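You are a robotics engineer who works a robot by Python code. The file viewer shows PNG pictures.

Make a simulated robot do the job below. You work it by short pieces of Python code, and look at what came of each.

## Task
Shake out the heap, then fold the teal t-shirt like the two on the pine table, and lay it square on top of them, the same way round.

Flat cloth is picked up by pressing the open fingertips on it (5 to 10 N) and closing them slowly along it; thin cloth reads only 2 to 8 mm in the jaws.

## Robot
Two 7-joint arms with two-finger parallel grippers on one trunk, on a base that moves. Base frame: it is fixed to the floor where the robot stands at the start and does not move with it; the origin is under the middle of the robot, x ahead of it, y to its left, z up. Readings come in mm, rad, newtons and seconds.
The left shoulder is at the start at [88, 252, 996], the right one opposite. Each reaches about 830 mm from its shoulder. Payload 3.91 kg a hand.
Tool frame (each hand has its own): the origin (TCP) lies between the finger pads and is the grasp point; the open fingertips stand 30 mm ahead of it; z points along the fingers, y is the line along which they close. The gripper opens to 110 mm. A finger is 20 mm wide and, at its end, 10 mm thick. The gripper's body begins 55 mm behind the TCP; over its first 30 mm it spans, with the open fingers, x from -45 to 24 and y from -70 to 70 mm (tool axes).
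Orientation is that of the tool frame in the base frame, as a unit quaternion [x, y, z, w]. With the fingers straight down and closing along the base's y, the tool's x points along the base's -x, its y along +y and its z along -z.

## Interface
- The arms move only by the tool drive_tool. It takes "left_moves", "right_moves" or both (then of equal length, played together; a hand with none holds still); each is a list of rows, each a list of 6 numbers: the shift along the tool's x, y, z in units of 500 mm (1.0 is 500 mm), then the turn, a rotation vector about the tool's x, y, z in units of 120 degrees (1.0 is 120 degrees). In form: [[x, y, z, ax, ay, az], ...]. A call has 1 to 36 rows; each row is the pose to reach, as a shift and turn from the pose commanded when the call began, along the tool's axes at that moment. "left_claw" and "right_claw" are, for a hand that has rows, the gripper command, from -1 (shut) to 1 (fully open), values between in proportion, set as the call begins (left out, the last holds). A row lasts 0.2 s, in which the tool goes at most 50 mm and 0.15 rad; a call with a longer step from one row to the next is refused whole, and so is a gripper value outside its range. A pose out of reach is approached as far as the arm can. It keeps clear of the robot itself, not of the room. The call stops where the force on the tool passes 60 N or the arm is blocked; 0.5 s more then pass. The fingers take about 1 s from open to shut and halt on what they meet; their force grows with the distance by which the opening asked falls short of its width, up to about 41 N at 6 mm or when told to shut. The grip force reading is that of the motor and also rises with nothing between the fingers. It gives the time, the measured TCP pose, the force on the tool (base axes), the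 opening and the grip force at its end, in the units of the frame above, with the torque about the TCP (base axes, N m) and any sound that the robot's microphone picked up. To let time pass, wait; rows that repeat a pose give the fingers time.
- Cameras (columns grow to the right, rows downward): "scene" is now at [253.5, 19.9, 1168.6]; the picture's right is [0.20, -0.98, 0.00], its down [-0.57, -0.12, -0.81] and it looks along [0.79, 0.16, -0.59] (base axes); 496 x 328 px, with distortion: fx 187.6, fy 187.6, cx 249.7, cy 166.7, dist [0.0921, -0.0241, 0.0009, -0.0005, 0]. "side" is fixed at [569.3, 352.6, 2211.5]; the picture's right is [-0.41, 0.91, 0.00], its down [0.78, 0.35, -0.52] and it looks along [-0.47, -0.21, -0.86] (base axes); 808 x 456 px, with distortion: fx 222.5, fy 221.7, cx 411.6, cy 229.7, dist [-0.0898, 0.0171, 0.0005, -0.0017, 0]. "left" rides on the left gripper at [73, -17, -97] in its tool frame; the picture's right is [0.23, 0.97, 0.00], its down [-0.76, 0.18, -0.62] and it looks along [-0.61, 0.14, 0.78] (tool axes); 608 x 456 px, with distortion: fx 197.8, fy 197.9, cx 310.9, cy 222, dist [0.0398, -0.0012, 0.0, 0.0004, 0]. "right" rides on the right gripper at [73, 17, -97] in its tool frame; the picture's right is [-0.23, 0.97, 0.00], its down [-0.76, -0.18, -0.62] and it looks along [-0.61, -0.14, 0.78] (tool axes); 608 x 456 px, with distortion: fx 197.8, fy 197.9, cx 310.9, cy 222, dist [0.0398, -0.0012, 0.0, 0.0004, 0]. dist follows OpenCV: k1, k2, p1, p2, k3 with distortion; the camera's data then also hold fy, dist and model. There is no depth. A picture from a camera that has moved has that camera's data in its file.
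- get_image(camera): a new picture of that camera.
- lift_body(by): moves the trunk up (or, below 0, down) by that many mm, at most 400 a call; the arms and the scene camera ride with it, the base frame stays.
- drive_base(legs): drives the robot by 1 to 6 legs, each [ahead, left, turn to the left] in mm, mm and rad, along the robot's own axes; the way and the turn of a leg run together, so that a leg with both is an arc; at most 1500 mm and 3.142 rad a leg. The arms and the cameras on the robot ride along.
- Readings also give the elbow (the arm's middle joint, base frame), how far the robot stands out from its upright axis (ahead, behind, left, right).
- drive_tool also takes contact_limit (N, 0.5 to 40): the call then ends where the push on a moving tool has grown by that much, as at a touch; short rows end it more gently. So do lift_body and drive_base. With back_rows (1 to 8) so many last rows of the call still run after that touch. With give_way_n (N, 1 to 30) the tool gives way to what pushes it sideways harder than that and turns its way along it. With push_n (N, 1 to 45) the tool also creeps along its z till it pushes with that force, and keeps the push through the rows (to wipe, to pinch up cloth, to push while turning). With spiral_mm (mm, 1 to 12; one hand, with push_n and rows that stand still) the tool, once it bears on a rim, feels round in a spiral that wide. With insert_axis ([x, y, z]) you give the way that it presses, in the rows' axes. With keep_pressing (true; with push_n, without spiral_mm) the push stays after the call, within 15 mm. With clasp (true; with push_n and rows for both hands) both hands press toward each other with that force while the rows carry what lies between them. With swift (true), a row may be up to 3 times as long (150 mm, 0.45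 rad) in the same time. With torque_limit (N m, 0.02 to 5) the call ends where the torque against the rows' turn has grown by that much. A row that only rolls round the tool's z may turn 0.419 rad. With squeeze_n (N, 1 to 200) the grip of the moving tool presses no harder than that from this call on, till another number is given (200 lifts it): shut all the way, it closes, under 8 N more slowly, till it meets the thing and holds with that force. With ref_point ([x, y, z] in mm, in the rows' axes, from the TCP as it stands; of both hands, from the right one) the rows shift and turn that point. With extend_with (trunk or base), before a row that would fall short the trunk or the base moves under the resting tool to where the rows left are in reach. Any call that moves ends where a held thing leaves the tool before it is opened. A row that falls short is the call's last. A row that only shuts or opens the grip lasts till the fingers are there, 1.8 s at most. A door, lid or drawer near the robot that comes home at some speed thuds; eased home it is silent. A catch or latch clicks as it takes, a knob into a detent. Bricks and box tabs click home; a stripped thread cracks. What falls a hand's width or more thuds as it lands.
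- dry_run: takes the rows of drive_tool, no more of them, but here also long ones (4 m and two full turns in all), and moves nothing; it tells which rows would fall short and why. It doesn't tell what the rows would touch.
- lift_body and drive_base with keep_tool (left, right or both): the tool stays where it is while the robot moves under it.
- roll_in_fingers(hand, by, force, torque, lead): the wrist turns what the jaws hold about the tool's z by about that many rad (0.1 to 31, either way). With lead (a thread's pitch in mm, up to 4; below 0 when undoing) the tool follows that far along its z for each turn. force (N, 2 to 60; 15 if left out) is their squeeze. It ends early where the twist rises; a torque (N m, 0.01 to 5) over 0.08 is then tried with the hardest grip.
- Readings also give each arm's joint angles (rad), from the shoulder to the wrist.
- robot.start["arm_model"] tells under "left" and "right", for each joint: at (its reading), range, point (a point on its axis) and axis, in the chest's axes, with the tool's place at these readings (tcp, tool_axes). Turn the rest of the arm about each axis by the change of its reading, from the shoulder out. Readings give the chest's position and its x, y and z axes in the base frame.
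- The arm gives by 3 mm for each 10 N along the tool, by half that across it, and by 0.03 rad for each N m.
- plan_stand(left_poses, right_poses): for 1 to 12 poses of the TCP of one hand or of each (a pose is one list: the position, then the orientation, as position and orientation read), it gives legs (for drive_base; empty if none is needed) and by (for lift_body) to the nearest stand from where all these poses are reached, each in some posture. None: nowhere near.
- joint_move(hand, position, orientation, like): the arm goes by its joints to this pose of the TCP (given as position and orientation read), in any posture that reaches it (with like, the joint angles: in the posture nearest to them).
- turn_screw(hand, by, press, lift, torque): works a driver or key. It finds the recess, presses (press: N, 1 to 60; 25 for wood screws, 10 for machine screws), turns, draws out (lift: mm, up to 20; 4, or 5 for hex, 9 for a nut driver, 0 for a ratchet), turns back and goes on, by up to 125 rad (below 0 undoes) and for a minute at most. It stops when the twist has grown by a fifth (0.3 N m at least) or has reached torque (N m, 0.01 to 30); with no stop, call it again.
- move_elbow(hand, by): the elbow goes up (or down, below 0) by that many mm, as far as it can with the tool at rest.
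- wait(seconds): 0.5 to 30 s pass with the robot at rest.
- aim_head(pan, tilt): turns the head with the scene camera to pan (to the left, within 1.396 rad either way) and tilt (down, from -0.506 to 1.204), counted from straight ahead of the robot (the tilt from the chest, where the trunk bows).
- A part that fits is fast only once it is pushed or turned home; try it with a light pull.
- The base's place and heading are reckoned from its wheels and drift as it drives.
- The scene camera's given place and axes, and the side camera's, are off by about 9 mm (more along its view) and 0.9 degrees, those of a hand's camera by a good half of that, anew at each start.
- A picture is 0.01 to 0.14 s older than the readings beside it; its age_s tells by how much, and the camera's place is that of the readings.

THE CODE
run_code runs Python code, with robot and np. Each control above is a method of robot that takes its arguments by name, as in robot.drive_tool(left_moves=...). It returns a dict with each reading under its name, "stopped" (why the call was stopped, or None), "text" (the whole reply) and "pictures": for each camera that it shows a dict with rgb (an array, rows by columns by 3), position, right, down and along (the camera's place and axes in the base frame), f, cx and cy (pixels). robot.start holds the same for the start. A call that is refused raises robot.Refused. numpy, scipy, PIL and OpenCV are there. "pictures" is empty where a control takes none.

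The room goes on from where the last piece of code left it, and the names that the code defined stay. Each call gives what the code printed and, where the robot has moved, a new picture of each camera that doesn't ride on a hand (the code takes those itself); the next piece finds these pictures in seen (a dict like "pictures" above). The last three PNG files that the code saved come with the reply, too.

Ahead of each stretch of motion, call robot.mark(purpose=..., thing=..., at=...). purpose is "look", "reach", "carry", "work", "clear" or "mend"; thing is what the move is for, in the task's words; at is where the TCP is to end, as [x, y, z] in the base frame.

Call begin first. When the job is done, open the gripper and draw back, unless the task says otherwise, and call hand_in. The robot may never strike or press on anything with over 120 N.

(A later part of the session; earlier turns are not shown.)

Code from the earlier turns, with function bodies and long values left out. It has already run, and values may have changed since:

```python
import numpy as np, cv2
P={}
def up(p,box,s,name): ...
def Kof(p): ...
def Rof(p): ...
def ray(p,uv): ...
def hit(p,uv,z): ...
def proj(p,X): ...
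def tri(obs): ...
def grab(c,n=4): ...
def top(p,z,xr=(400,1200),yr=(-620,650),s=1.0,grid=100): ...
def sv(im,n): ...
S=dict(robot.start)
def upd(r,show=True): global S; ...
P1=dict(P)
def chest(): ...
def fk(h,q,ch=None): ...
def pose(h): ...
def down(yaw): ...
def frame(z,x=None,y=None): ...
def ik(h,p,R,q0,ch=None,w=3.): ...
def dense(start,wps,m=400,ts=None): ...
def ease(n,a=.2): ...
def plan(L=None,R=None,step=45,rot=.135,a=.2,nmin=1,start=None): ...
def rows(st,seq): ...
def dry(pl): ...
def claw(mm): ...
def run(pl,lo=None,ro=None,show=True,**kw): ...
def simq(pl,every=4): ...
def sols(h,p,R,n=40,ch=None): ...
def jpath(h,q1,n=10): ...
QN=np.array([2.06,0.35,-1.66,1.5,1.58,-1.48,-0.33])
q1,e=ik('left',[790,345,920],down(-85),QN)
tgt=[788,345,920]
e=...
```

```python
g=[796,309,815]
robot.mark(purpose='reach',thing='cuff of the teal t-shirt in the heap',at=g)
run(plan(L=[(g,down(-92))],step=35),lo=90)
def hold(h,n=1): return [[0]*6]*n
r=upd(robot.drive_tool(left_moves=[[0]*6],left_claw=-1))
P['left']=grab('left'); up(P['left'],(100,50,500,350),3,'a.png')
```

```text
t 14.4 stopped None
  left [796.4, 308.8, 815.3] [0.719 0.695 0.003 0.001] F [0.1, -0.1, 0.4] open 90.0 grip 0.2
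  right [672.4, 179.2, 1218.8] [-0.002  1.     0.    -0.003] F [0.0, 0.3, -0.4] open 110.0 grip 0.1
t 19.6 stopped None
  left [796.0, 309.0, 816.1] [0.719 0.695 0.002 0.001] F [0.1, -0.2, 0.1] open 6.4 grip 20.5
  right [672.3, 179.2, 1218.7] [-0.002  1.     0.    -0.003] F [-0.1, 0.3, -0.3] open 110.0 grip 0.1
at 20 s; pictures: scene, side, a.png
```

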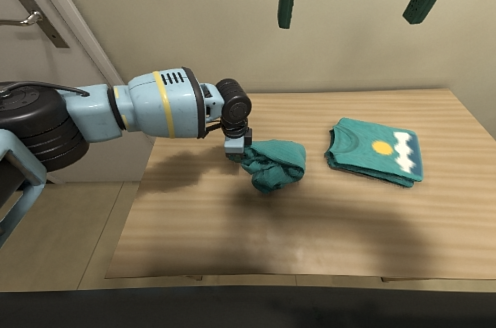

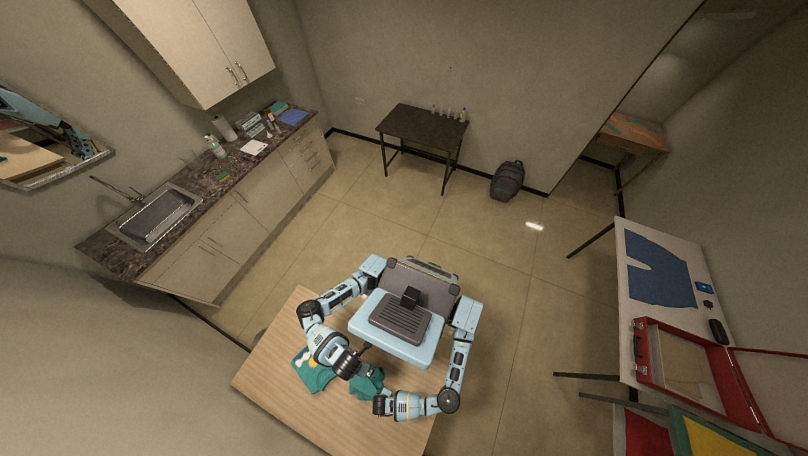

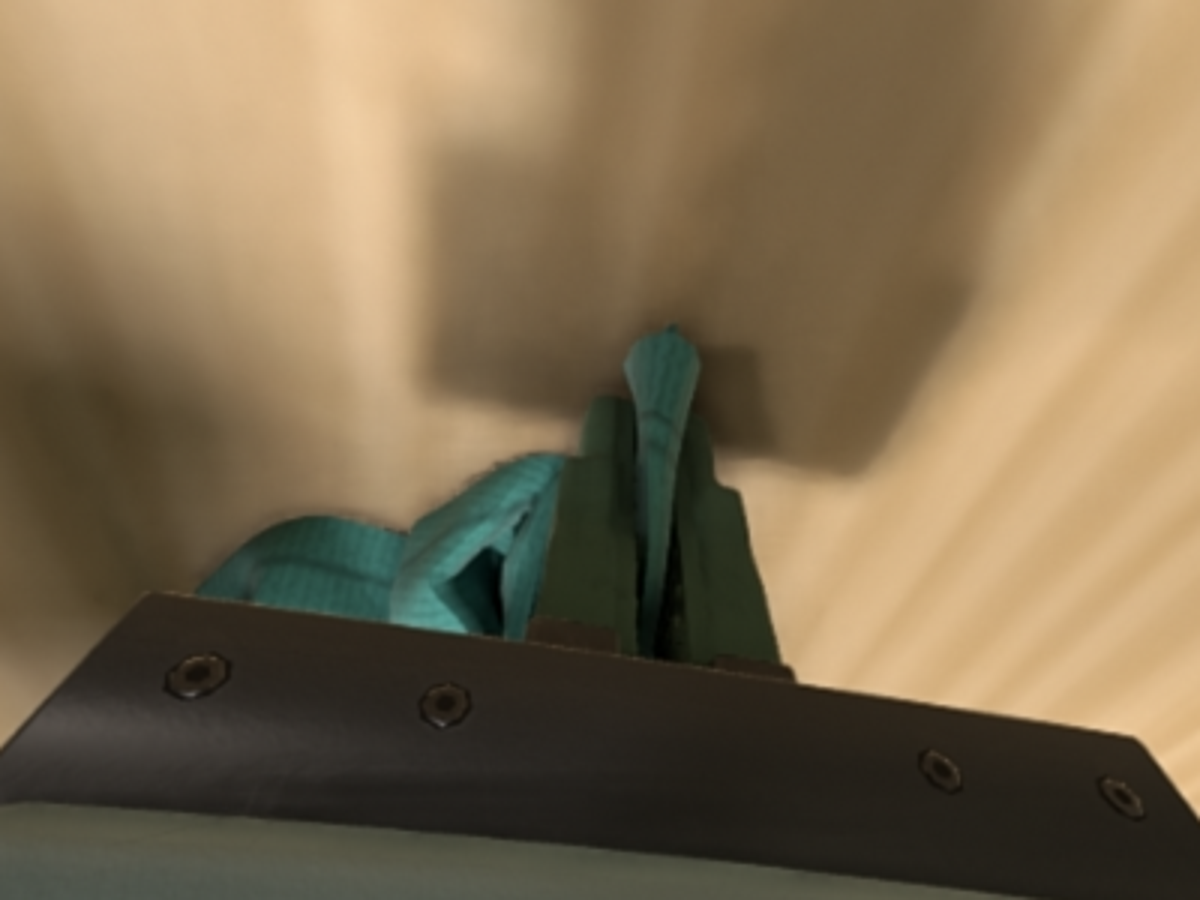

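```python
Rh=frame([.45,-.87,-.15],y=[1,.5,0])
pl=plan(L=[([796,320,1000],down(-88)),([785,335,1200],frame([.2,-.55,-.8],y=[1,.3,0])),([770,340,1500],Rh)]); dry(pl); simq(pl)
```

```text
dry: 21 every row is in reach
left 0 [796. 309. 821.] [ 1.95  0.25 -1.74  1.37  1.49 -1.36 -0.46] err 0.0 elbow [ 643.  569. 1078.]
left 4 [796. 316. 941.] [ 2.12  0.29 -1.63  1.44  1.63 -1.53 -0.41] err 0.0 elbow [ 642.  584. 1140.]
left 8 [ 792.  328. 1096.] [ 2.28  0.45 -1.41  1.52  1.81 -1.53 -0.29] err 0.0 elbow [ 620.  635. 1193.]
left 12 [ 782.  336. 1248.] [ 2.36  0.58 -1.18  1.56  1.92 -1.35 -0.13] err 0.0 elbow [ 592.  677. 1219.]
left 16 [ 774.  340. 1416.] [ 2.48  0.56 -1.01  1.41  1.94 -1.16 -0.04] err 0.0 elbow [ 578.  673. 1257.]
left 20 [ 770.  340. 1500.] [ 2.56  0.5  -0.96  1.28  1.91 -1.05 -0.01] err 0.0 elbow [ 573.  656. 1282.]
at 20 s; pictures: scene, side
```

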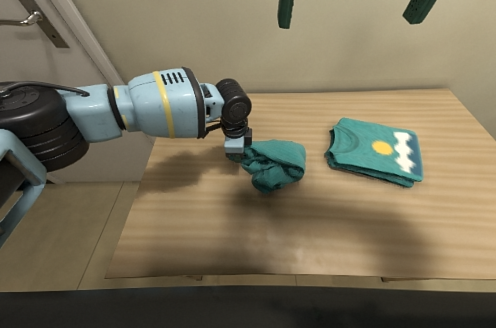

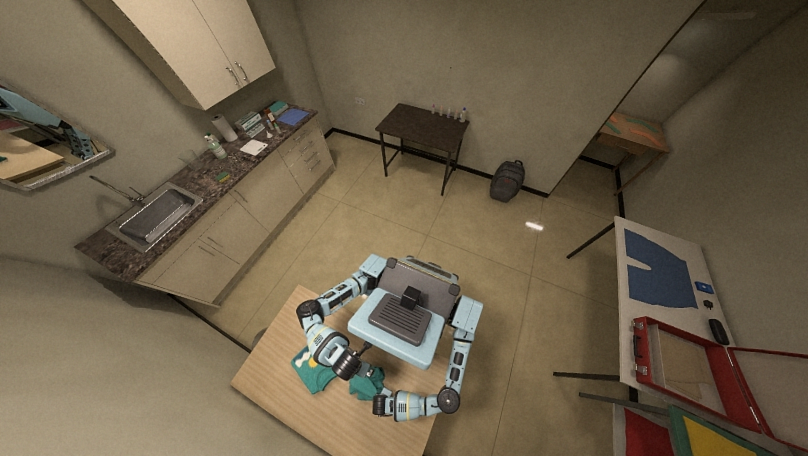

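```python
robot.mark(purpose='work',thing='shake out the heap (teal t-shirt)',at=[770,340,1500])
run(pl)
P['scene']=grab('scene'); up(P['scene'],(0,0,496,328),3,'a.png')
P['right']=grab('right'); P['left']=grab('left'); sv(np.hstack([P['left']['rgb'],P['right']['rgb']]),'b.png')
```

```text
t 25.1 stopped None
  left [770.3, 340.0, 1499.3] [ 0.395  0.647 -0.341  0.555] F [0.3, 0.2, -1.7] open 6.2 grip 19.3
  right [672.4, 179.3, 1218.6] [-0.002  1.     0.    -0.003] F [-0.1, 0.2, 0.0] open 110.0 grip 0.0
at 27 s; pictures: scene, side, a.png, b.png
```

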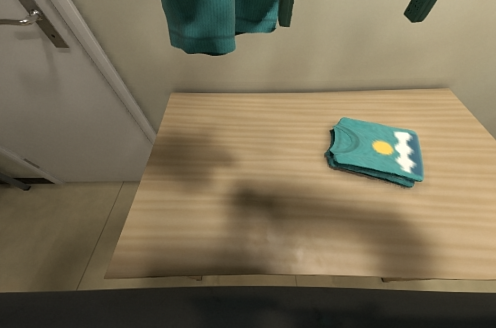

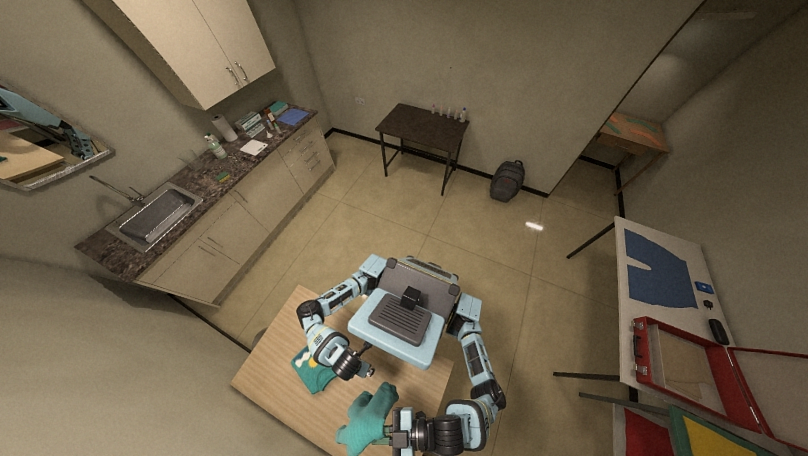

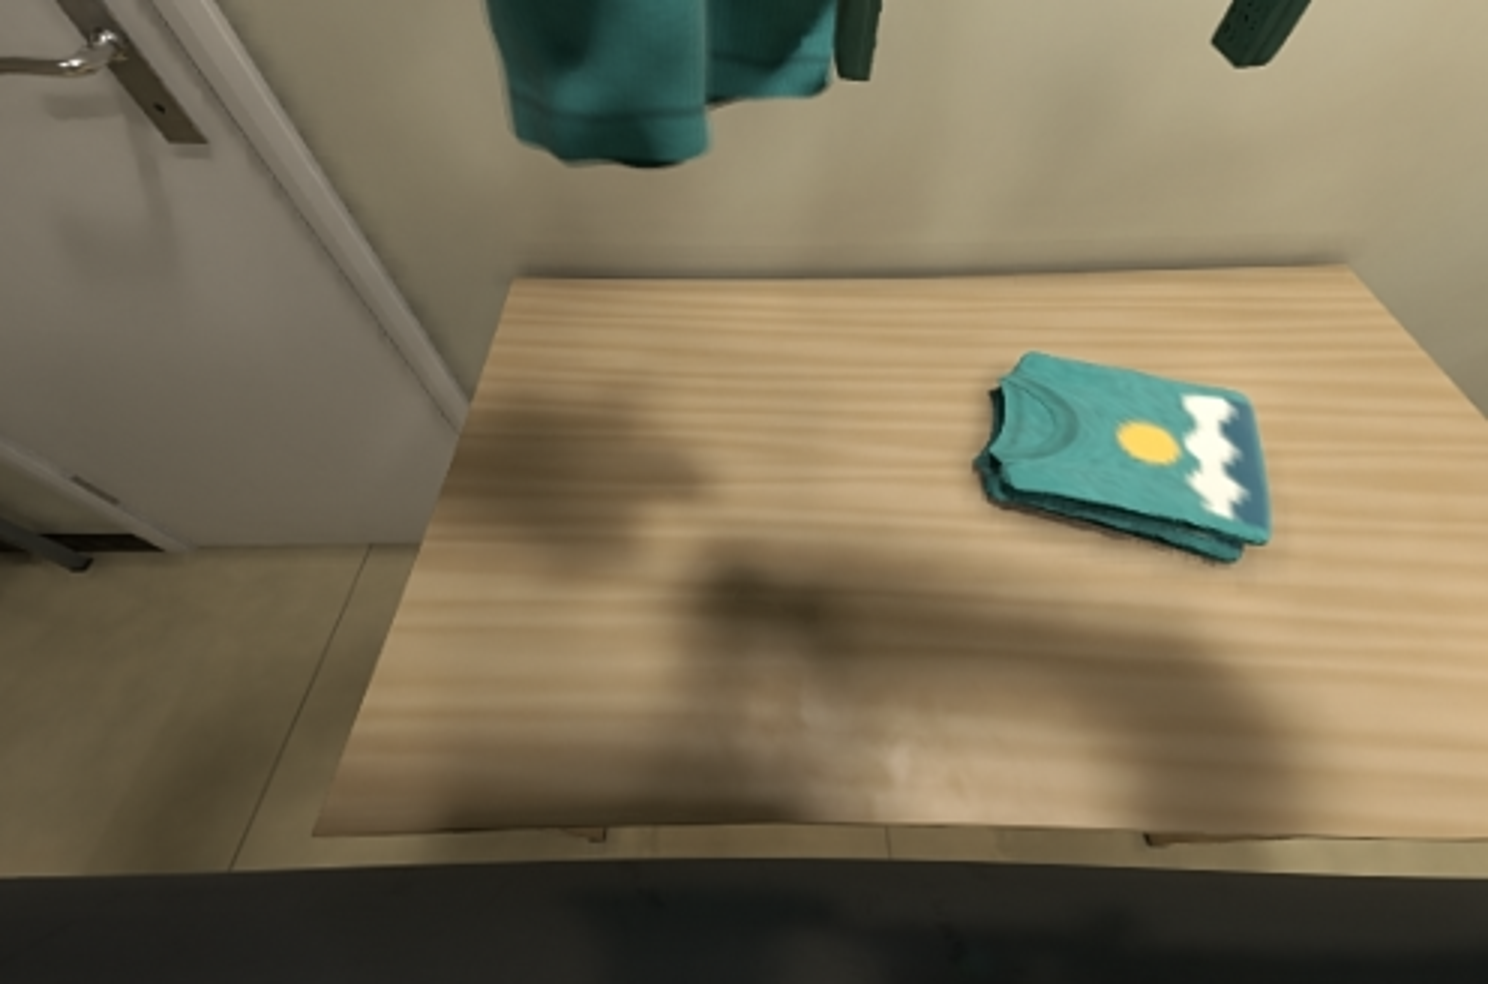

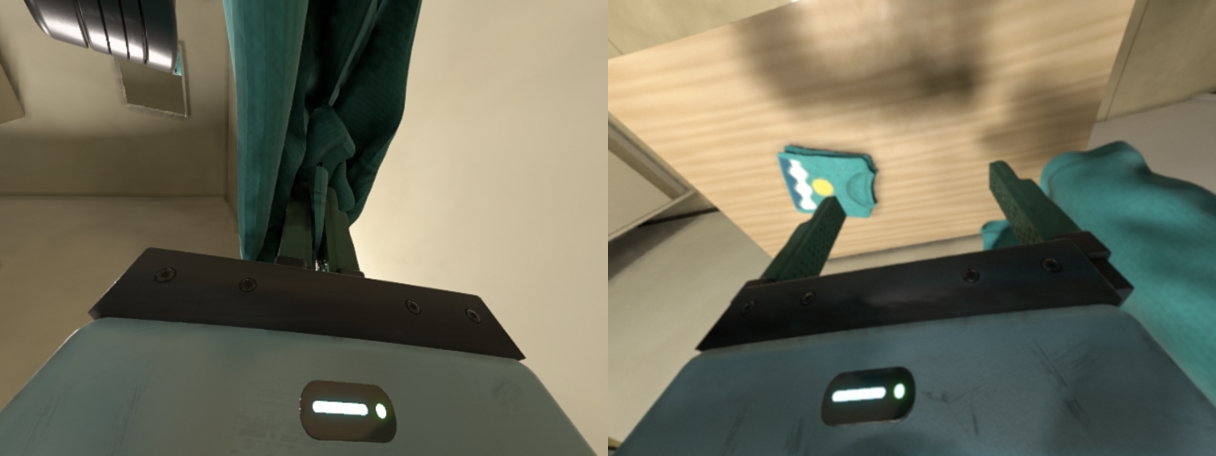

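```python
robot.mark(purpose='look',thing='the hanging teal t-shirt',at=S['left_position'])
upd(robot.aim_head(pan=0.1,tilt=0.05),False)
P['scene']=grab('scene'); up(P['scene'],(120,0,400,300),4,'a.png')
P['side']=grab('side'); up(P['side'],(300,356,450,456),8,'b.png')
up(P['left'],(200,0,440,280),4,'c.png')
```

```text
at 28 s; pictures: scene, side, a.png, b.png, c.png
```

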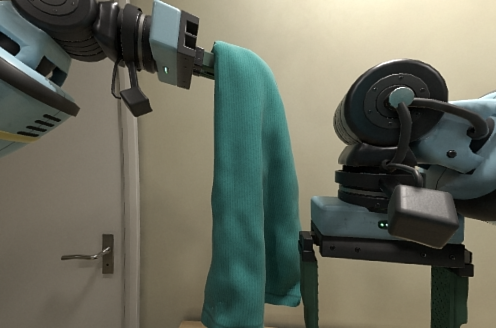

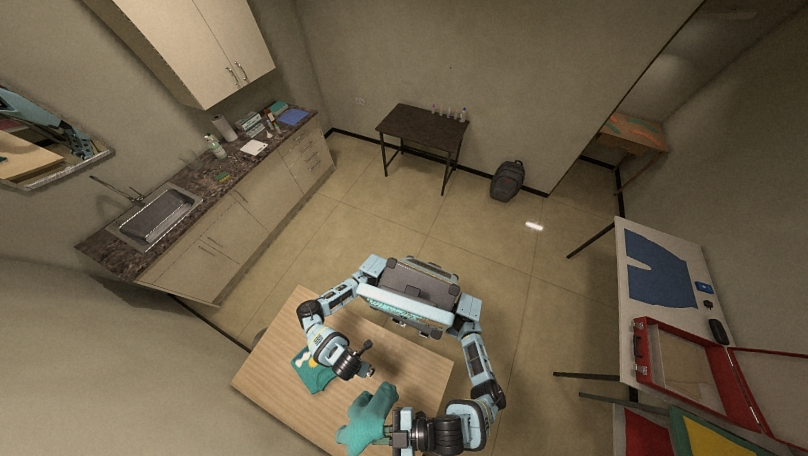

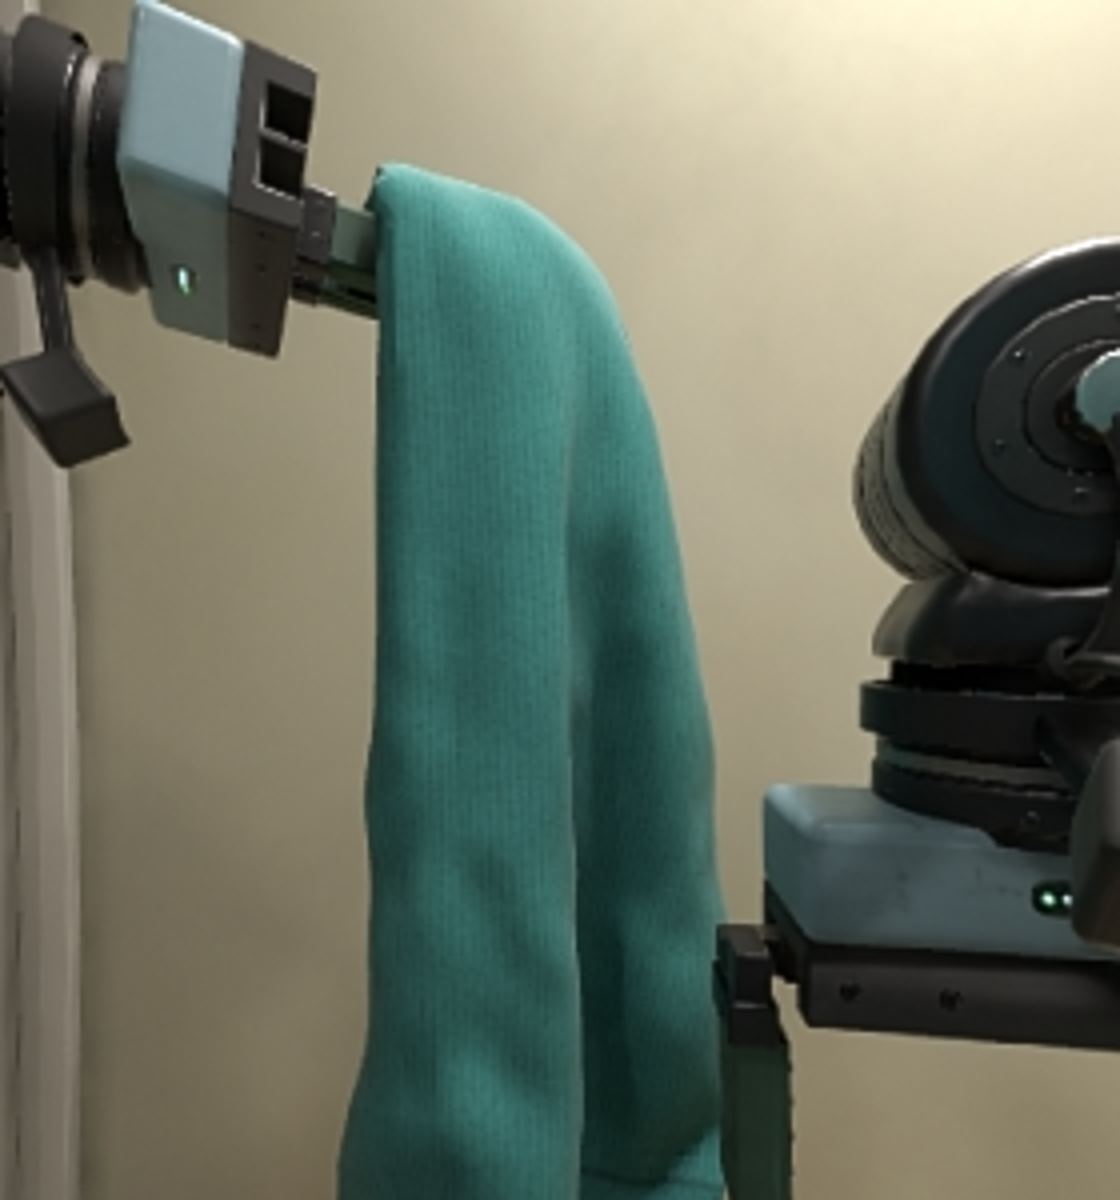

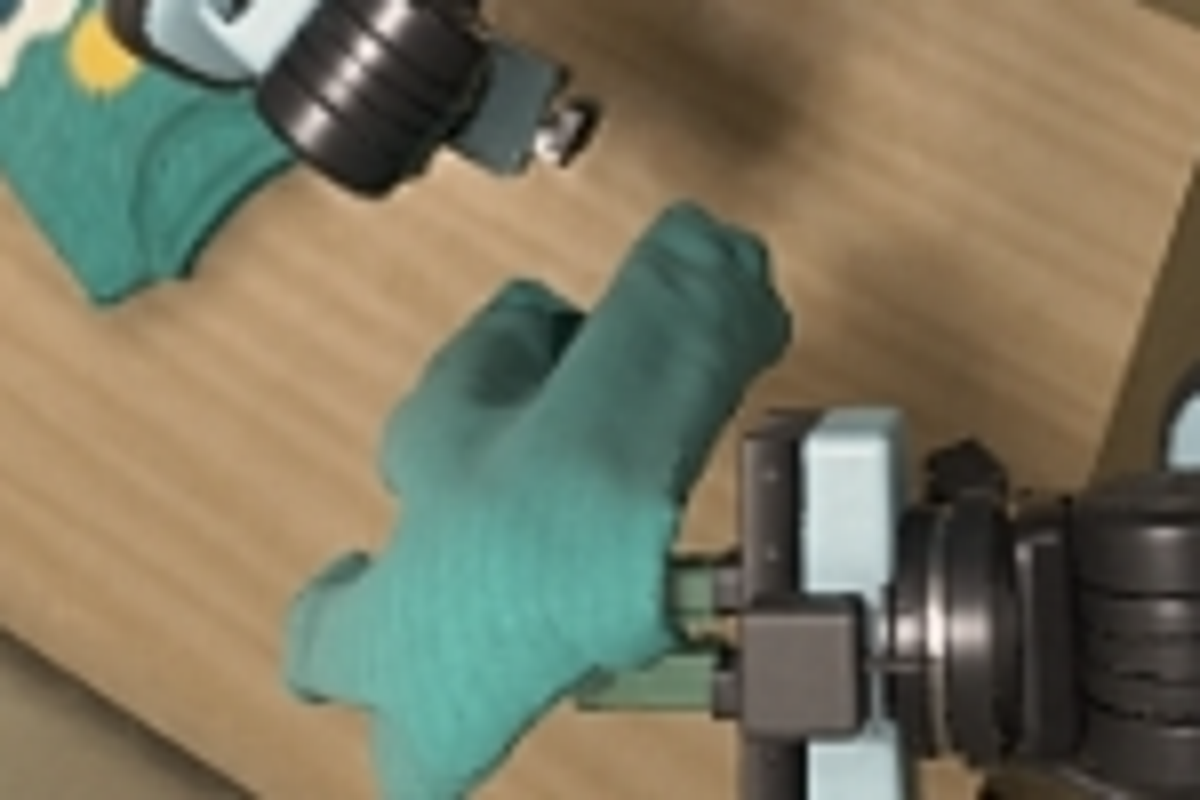

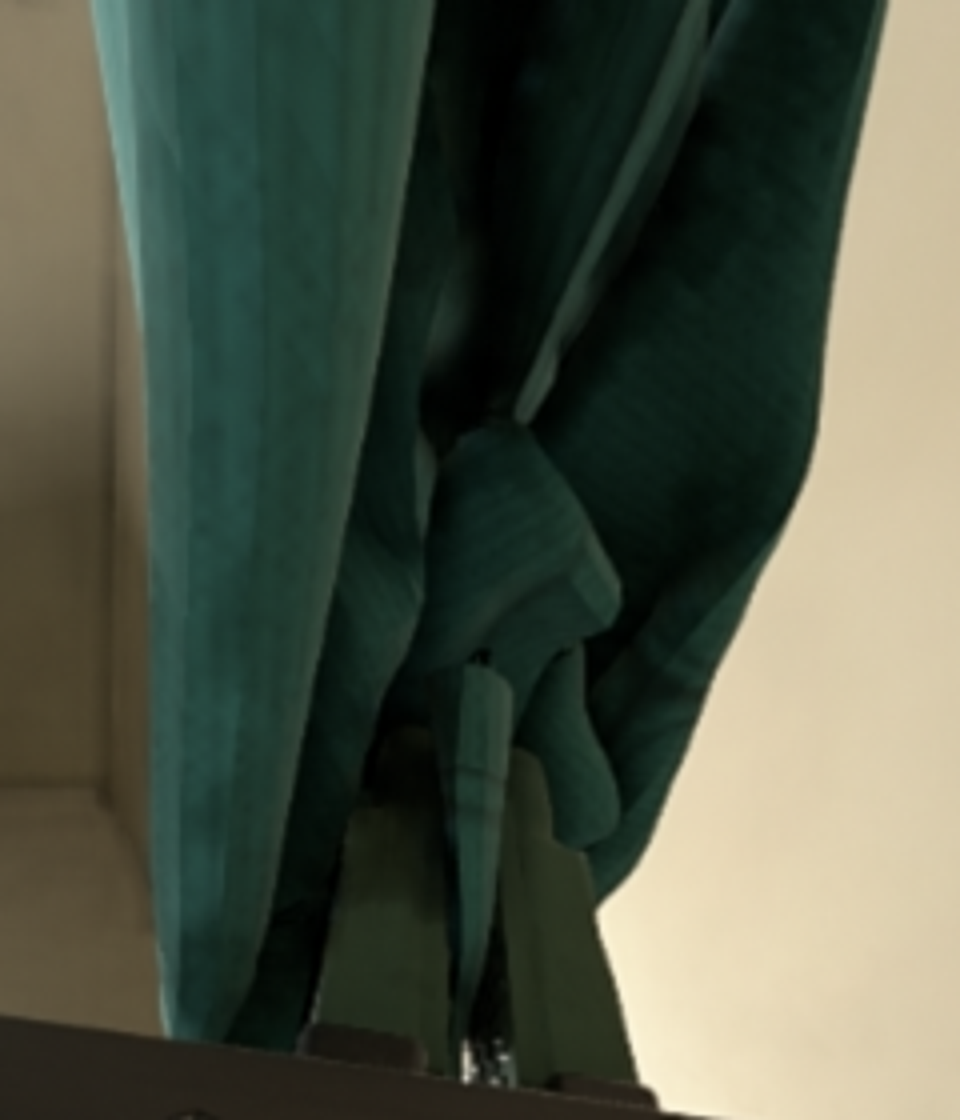

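```python
Rr=frame([.5,.85,.1],x=[0,0,-1]); tg=[700,150,1040]
for q in sols('right',tg,Rr,30): print(q.round(2),fk('right',q)[2][3].round())
qr,e=ik('right',tg,Rr,np.array([1.5,0.5,-1.3,1.7,1.58,-.8,-0.2])); print(qr.round(2),e); jpath('right',qr)
```

```text
[ 1.09  1.06 -0.83  2.34  0.72 -0.07  0.44] [ 434. -267.  982.]
[ 1.1   1.07 -0.85  2.34 -2.5   0.07 -2.63] [ 434. -268.  984.]
[-0.62  2.16  0.65  2.34  1.78  0.7  -0.34] [ 506. -253. 1188.]
[ 1.56  1.17 -1.37  2.34  1.88  0.2  -0.64] [ 455. -282. 1049.]
[ 0.64  0.28 -0.05  2.34 -1.81  0.95  2.6 ] [391. -76. 807.]
[ 0.75  0.75 -0.36  2.34  1.37 -0.45 -0.37] [ 405. -205.  884.]
[ 1.02  1.03 -0.74  2.34  1.08 -0.12  0.06] [ 429. -261.  967.]
[ 0.93  0.97 -0.63  2.34  1.26 -0.19 -0.15] 0.12994255643376215
0.0 [ 672.  179. 1218.] z [-0.01 -0.   -1.  ] elbow [ 600.  -84. 1265.] wrist [ 674.  179. 1408.]
0.1 [ 637.  208. 1190.] z [-0.3   0.27 -0.91] elbow [ 613. -103. 1218.] wrist [ 695.  156. 1364.]
0.2 [ 602.  226. 1191.] z [-0.56  0.49 -0.67] elbow [ 617. -122. 1171.] wrist [ 710.  133. 1317.]
0.3 [ 582.  231. 1213.] z [-0.71  0.63 -0.31] elbow [ 612. -141. 1125.] wrist [ 717.  110. 1271.]
0.4 [ 585.  223. 1240.] z [-0.7   0.71  0.08] elbow [ 599. -159. 1082.] wrist [ 718.   88. 1225.]
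0.5 [ 610.  206. 1260.] z [-0.54  0.74  0.41] elbow [ 580. -176. 1043.] wrist [ 712.   67. 1181.]
0.6 [ 649.  186. 1259.] z [-0.27  0.74  0.62] elbow [ 554. -193. 1010.] wrist [ 699.   47. 1140.]
0.7 [ 689.  168. 1231.] z [0.04 0.74 0.68] elbow [ 524. -209.  983.] wrist [ 681.   28. 1103.]
0.8 [ 719.  156. 1180.] z [0.31 0.75 0.58] elbow [ 491. -224.  963.] wrist [ 659.   12. 1070.]
0.9 [ 724.  150. 1112.] z [0.48 0.8  0.36] elbow [ 457. -238.  951.] wrist [ 633.   -2. 1043.]
1.0 [ 700.  150. 1040.] z [0.5  0.86 0.1 ] elbow [ 423. -251.  946.] wrist [ 604.  -13. 1021.]
at 28 s; pictures: none, as the robot has not moved
```

```python
print(tri([(P1['scene'],(215,54)),(P['side'],(300+740/8,356+240/8)),(P['right'],(1110-608,143))]))
print(tri([(P1['scene'],(272,32)),(P['scene'],(296,306)),(P['side'],(300+520/8,356+285/8))]))
print(tri([(P1['scene'],(272,32)),(P['right'],(988-608,224))]))
im=P['left']['rgb'].astype(float); im=(255*(im/255)**0.5).astype(np.uint8); up({'rgb':im},(200,0,440,280),4,'c.png')
up(P['right'],(350,100,608,420),4,'b.png')
```

```text
(array([ 684.4,  318.5, 1151.6]), [12.7, 5.9, 9.3])
(array([ 754.8,  233.2, 1141.2]), [1.1, 2.5, 2.6])
(array([ 750. ,  236.5, 1143.7]), [2.9, 2.9])
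at 28 s; pictures: c.png, b.png
```

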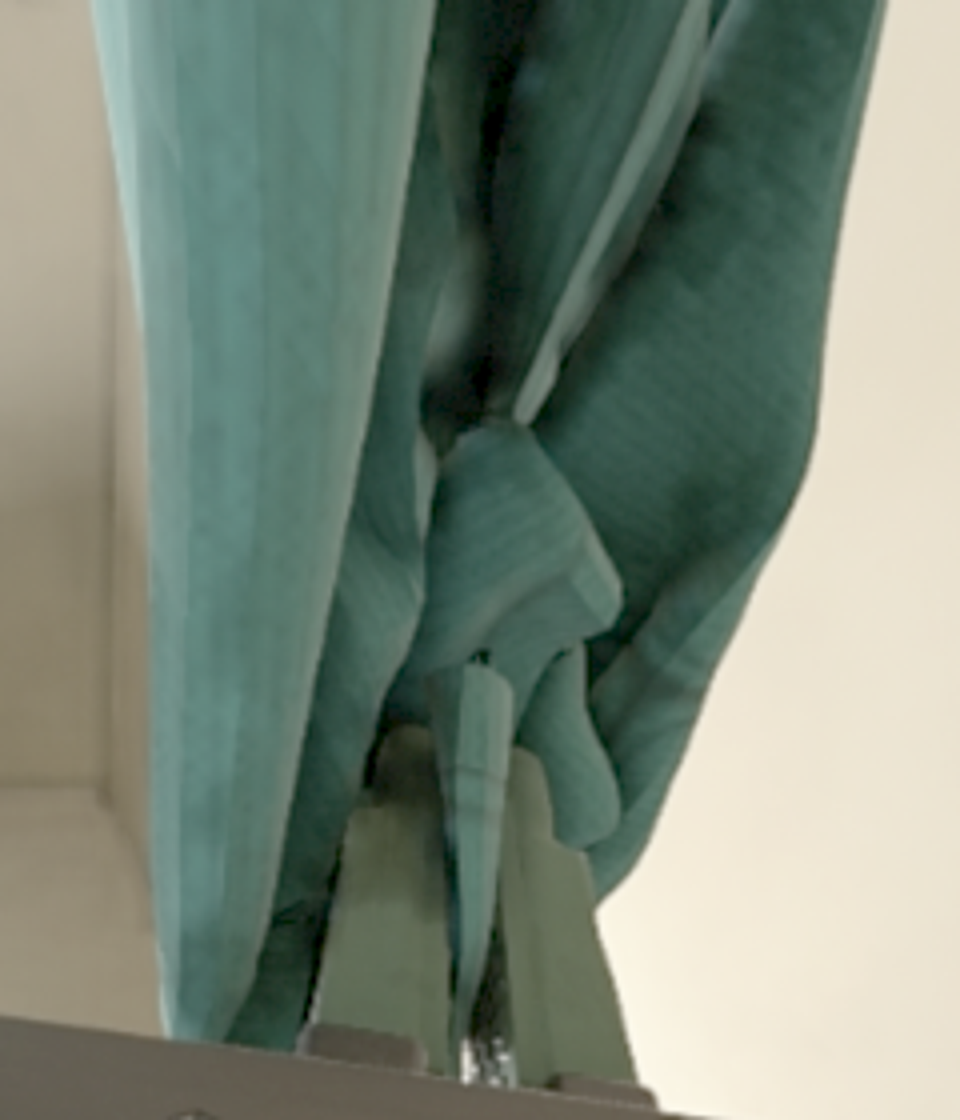

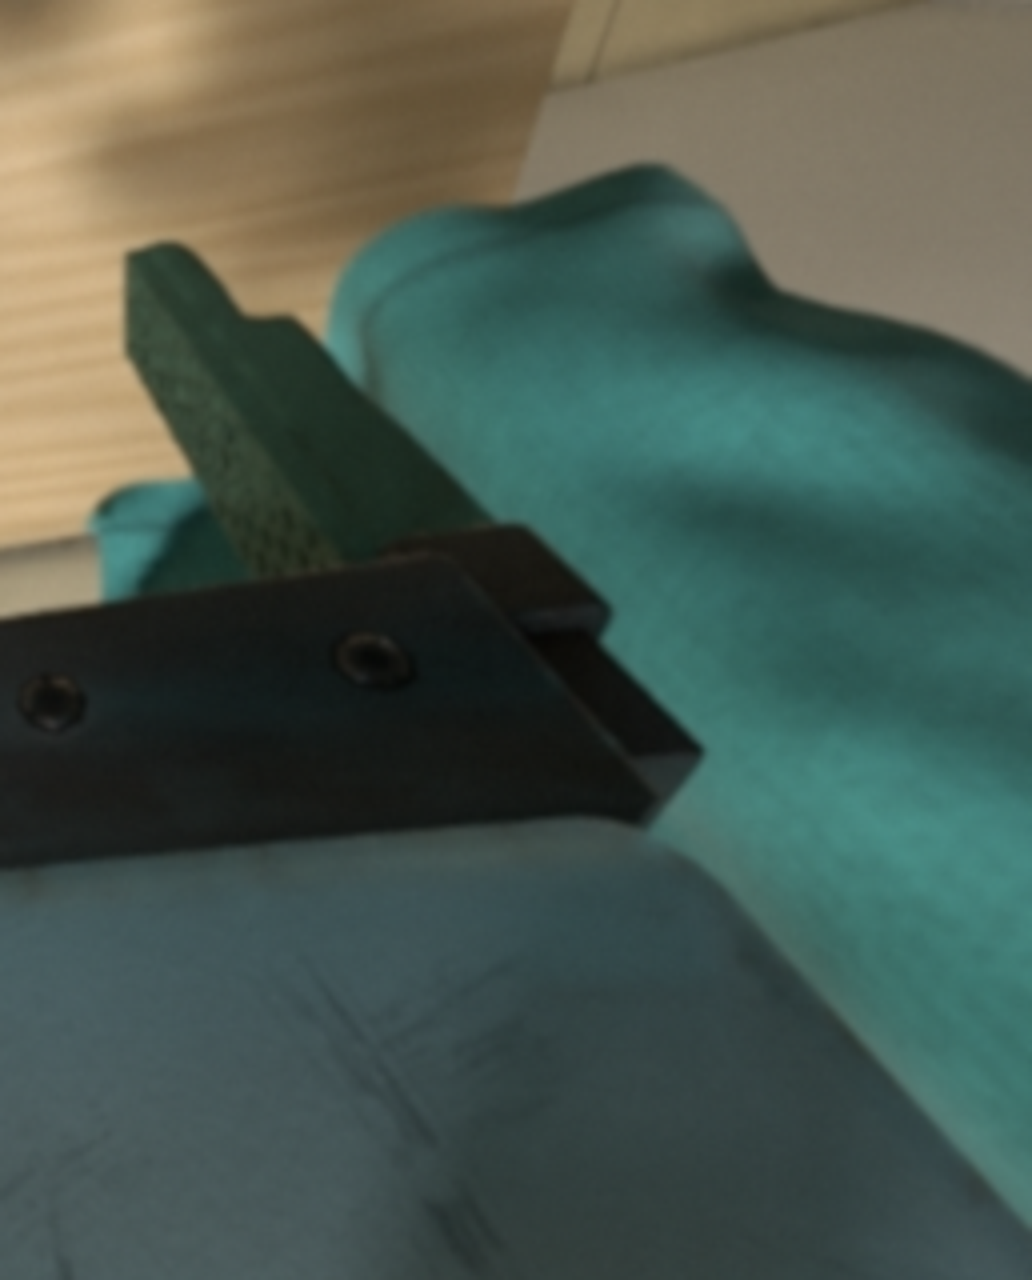

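```python
Rr=frame([.15,1,.05],x=[0,0,-1]); tg=[770,110,1070]
qr,e=ik('right',tg,Rr,np.array([1.7,0.7,-1.4,1.7,1.58,.5,-0.2])); print(qr.round(2),e); jpath('right',qr)
```

```text
[ 2.46  0.97 -2.28  1.82  0.66  0.81  0.91] 0.12553199574220064
0.0 [ 672.  179. 1218.] z [-0.01 -0.   -1.  ] elbow [ 600.  -84. 1265.] wrist [ 674.  179. 1408.]
0.1 [ 661.  180. 1193.] z [-0.18  0.08 -0.98] elbow [ 597. -102. 1258.] wrist [ 695.  164. 1379.]
0.2 [ 649.  181. 1174.] z [-0.35  0.18 -0.92] elbow [ 592. -120. 1251.] wrist [ 716.  146. 1348.]
0.3 [ 640.  183. 1161.] z [-0.49  0.31 -0.81] elbow [ 587. -137. 1244.] wrist [ 733.  125. 1315.]
0.4 [ 636.  185. 1153.] z [-0.59  0.45 -0.67] elbow [ 580. -155. 1236.] wrist [ 748.  100. 1281.]
0.5 [ 641.  187. 1149.] z [-0.62  0.6  -0.51] elbow [ 572. -172. 1228.] wrist [ 759.   74. 1246.]
0.6 [ 655.  185. 1146.] z [-0.58  0.74 -0.34] elbow [ 563. -188. 1219.] wrist [ 766.   45. 1209.]
0.7 [ 678.  178. 1139.] z [-0.47  0.86 -0.17] elbow [ 553. -204. 1210.] wrist [ 768.   14. 1172.]
0.8 [ 707.  164. 1126.] z [-0.3   0.95 -0.05] elbow [ 541. -219. 1201.] wrist [ 764.  -16. 1135.]
0.9 [ 740.  142. 1104.] z [-0.09  1.    0.03] elbow [ 529. -234. 1191.] wrist [ 756.  -47. 1098.]
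1.0 [ 770.  110. 1070.] z [0.15 0.99 0.05] elbow [ 515. -248. 1182.] wrist [ 742.  -78. 1061.]
at 28 s; pictures: none, as the robot has not moved
```

```python
pl=plan(R=[([720,120,1130],frame([0.1,.7,-.7],x=[-.7,-.3,-.5])),(tg,Rr)]); r=dry(pl); simq(pl)
if 'every row' in r['text']:
    robot.mark(purpose='reach',thing='hem of the teal t-shirt',at=tg)
    run(pl); print(S['right_joint angles'])
    P['right']=grab('right'); P['scene']=grab('scene')
    def gam(p,g=.6): return {'rgb':(255*(p['rgb']/255.)**g).astype(np.uint8)}
    up(gam(P['right']),(0,0,608,330),3,'a.png')
```

```text
dry: 20 right hand would fall short: row 13, 14, 15, 16, 17, 18, 19, 20 (row 13: joint 7 at its end (1 is at the shoulder); short by 3.0 mm and 0.035 rad; another posture of the arm reaches the last pose; with extend_with the robot looks for a place from which the rows are in reach)
right 0 [ 673.  178. 1217.] [ 2.5   0.39 -1.25  1.61 -1.1   2.   -1.76] err 0.0 elbow [ 599.  -88. 1264.]
right 4 [ 692.  148. 1179.] [ 2.32  0.63 -1.13  1.83 -1.21  1.75 -2.05] err 0.0 elbow [ 588. -161. 1204.]
right 8 [ 717.  121. 1135.] [ 1.98  0.87 -0.96  1.94 -1.2   1.38 -2.59] err 0.0 elbow [ 549. -226. 1117.]
right 12 [ 741.  114. 1101.] [ 1.28  0.5  -0.17  2.03 -1.56  1.55 -2.99] err 12.0 elbow [ 545. -143.  934.]
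right 16 [ 764.  110. 1076.] [ 2.38  1.06 -2.08  1.89 -2.79 -0.63 -1.85] err 0.0 elbow [ 496. -264. 1164.]
right 19 [ 770.  110. 1070.] [ 2.24  1.04 -1.98  1.82 -2.72 -0.73 -2.05] err 0.0 elbow [ 507. -260. 1142.]
at 28 s; pictures: scene, side
```

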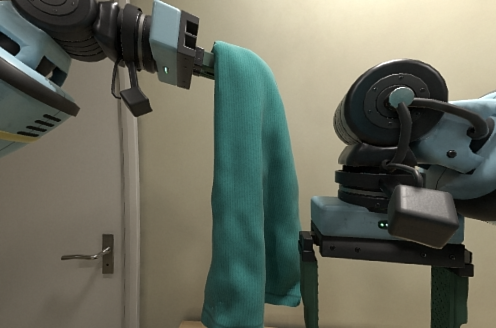

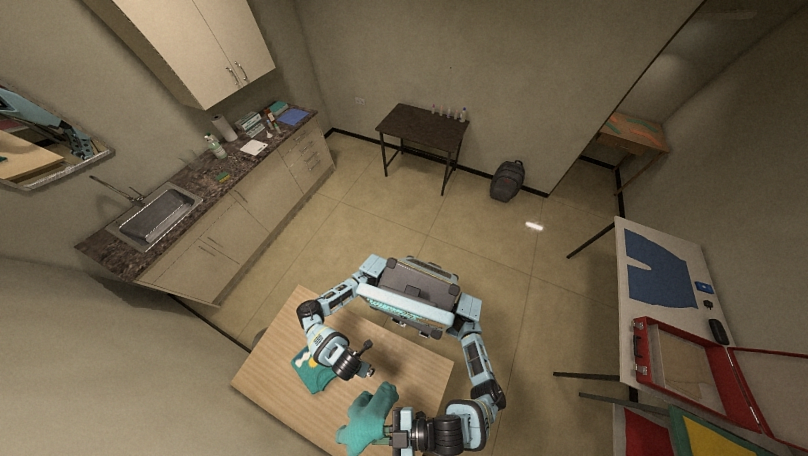

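```python
robot.mark(purpose='reach',thing='hem of the teal t-shirt',at=tg)
r=upd(robot.joint_move(hand='right',position=tg,orientation=Rr.as_quat().tolist(),like=qr.tolist())); print(S['right_joint angles'])
P['right']=grab('right'); P['scene']=grab('scene')
def gam(p,g=.6): return {'rgb':(255*(p['rgb']/255.)**g).astype(np.uint8)}
up(gam(P['right']),(0,0,608,330),3,'a.png')
```

```text
t 32.6 stopped None
  left [771.0, 340.3, 1499.7] [ 0.395  0.647 -0.342  0.555] F [0.3, 0.0, -1.6] open 6.2 grip 19.3
  right [770.2, 110.3, 1069.9] [-0.45   0.524  0.472  0.548] F [-0.6, -2.4, 4.3] open 110.0 grip 0.0
[2.398, 0.988, -2.203, 1.82, 0.595, 0.777, 0.96]
at 33 s; pictures: scene, side, a.png
```

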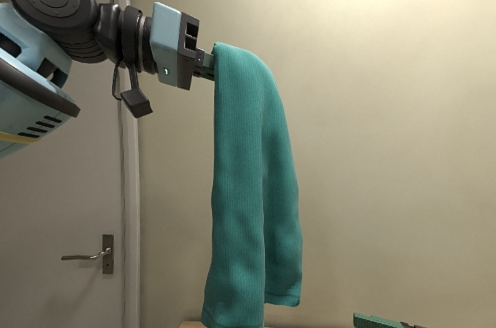

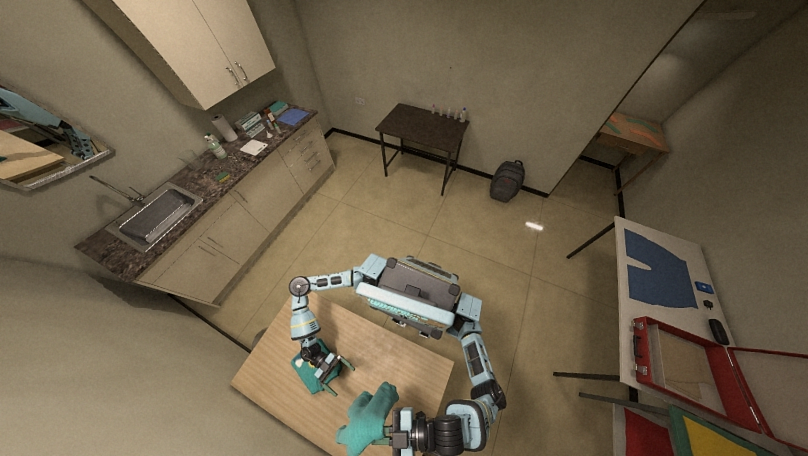

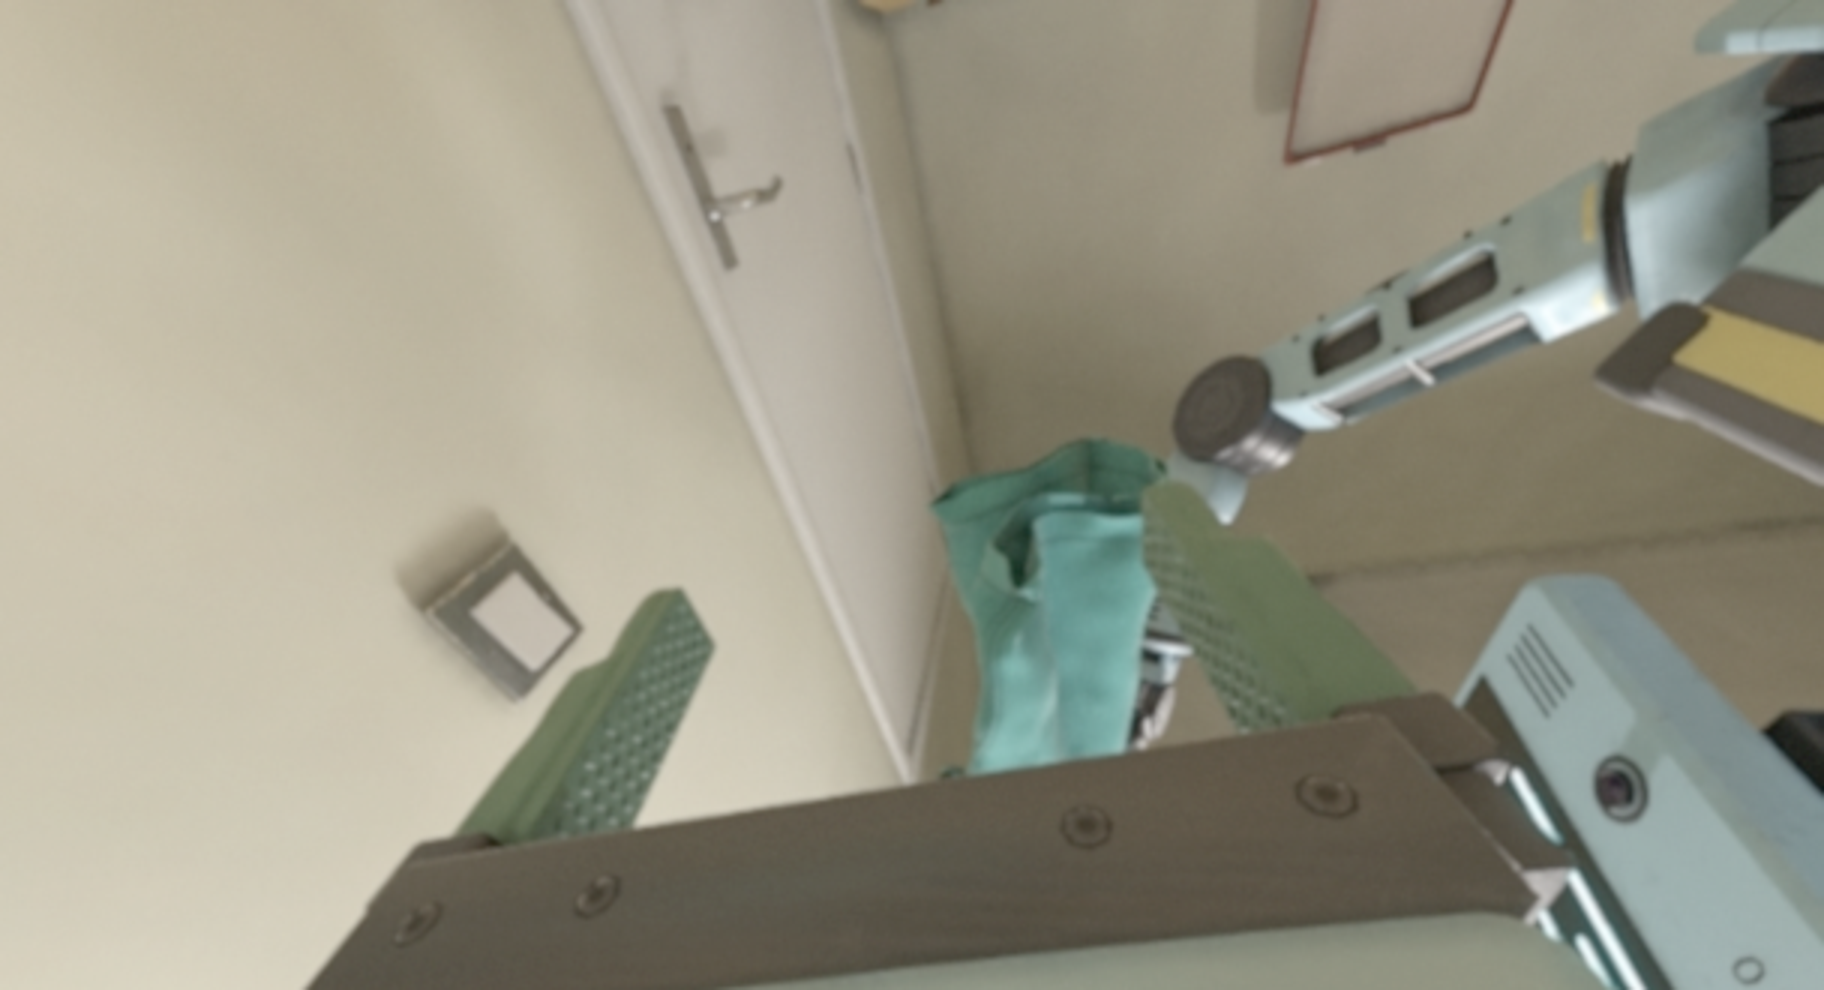

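```python
def virt(p,look,upv=(0,0,1),f=900,w=900,h=900):
    # re-render picture p as an upright pinhole view toward the point look
    o=np.array(p['position']); a=np.array(look,float)-o; a/=np.linalg.norm(a)
    r=np.cross(a,upv); r/=np.linalg.norm(r); d=np.cross(a,r)
    U,V=np.meshgrid(np.arange(w)-w/2,np.arange(h)-h/2)
    X=o+300*(a+U[...,None]*r/f+V[...,None]*d/f)
    uv=proj(p,X.reshape(-1,3)).astype(np.float32)
    im=cv2.remap(p['rgb'],uv[:,0].reshape(h,w),uv[:,1].reshape(h,w),cv2.INTER_CUBIC)
    return dict(position=o,right=r,down=d,along=a,f=f,fy=f,cx=w/2,cy=h/2,dist=np.zeros(5),rgb=im)
def sharp(im,s=4,k=1.2,g=.7):
    im=im.astype(np.float32); b=cv2.GaussianBlur(im,(0,0),s); return (255*((im+k*(im-b)).clip(0,255)/255)**g).astype(np.uint8)
P['right']=grab('right',10)
V=virt(P['right'],[770,300,1190],f=1500,w=1100,h=900); sv(sharp(V['rgb'],9),'a.png')
```

```text
at 33 s; pictures: a.png
```

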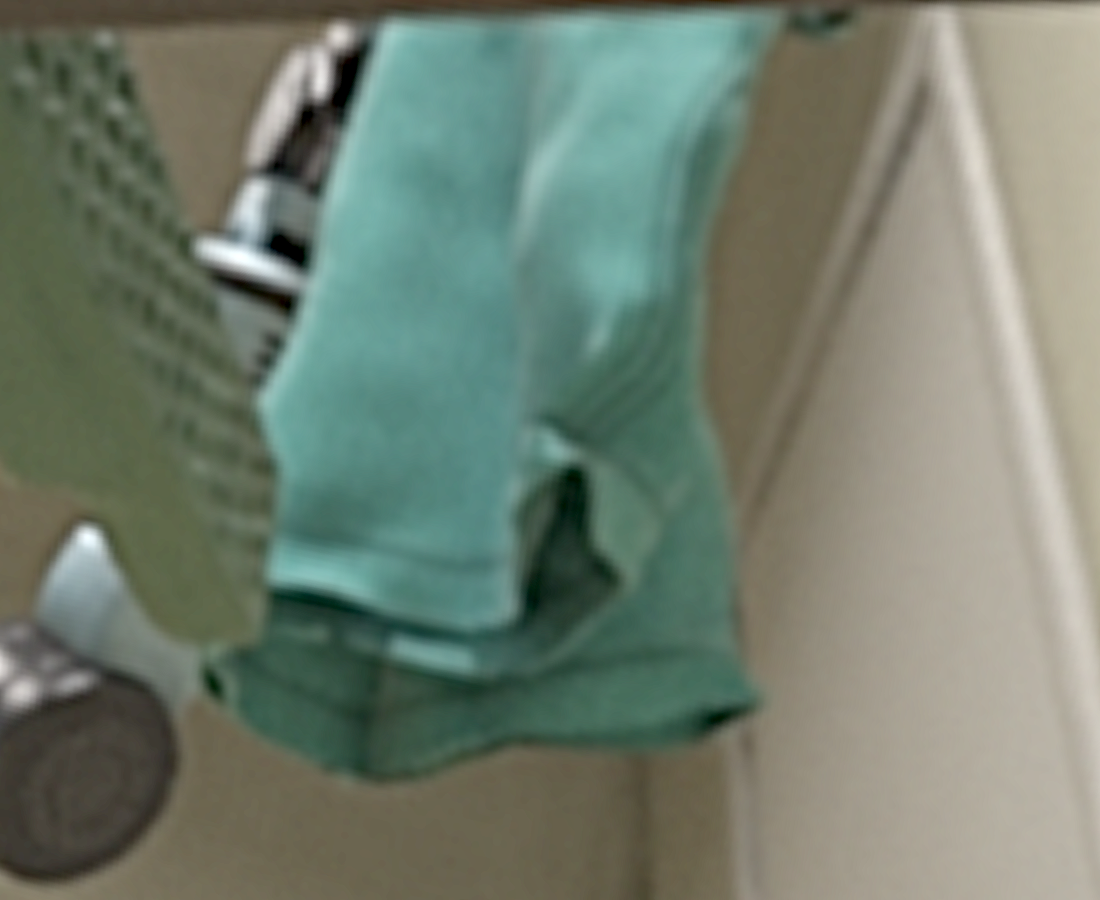

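```python
print(hit(V,[(750,700)],1140),hit(V,[(550,440)],1160))
R2=frame([.3,-.57,-.70],y=[.55,-.8,0.0]); 
R2=frame([.35,-.62,-.70],x=[.8,.55,0]); print(R2.as_matrix().round(2))
pl=plan(L=[([740,380,1420],R2)]); dry(pl); simq(pl)
```

```text
[[ 817.48957028  321.41140966 1140.        ]] [[ 765.00382092  254.18258074 1160.        ]]
[[ 0.85  0.4   0.35]
 [ 0.53 -0.58 -0.62]
 [-0.04  0.71 -0.7 ]]
dry: 15 every row is in reach
left 0 [ 771.  341. 1499.] [ 2.56  0.5  -0.96  1.27  1.93 -1.06 -0.04] err 0.0 elbow [ 574.  656. 1282.]
left 4 [ 762.  352. 1476.] [ 2.56  0.48 -0.92  1.19  2.   -1.29 -0.52] err 0.0 elbow [ 577.  648. 1283.]
left 8 [ 752.  365. 1450.] [ 2.59  0.45 -0.93  1.13  1.99 -1.53 -1.01] err 0.0 elbow [ 574.  640. 1294.]
left 12 [ 742.  378. 1424.] [ 2.62  0.45 -0.96  1.19  1.92 -1.69 -1.42] err 0.0 elbow [ 569.  641. 1301.]
left 14 [ 740.  380. 1420.] [ 2.63  0.46 -0.97  1.21  1.9  -1.7  -1.49] err 0.0 elbow [ 568.  642. 1301.]
at 33 s; pictures: scene, side
```

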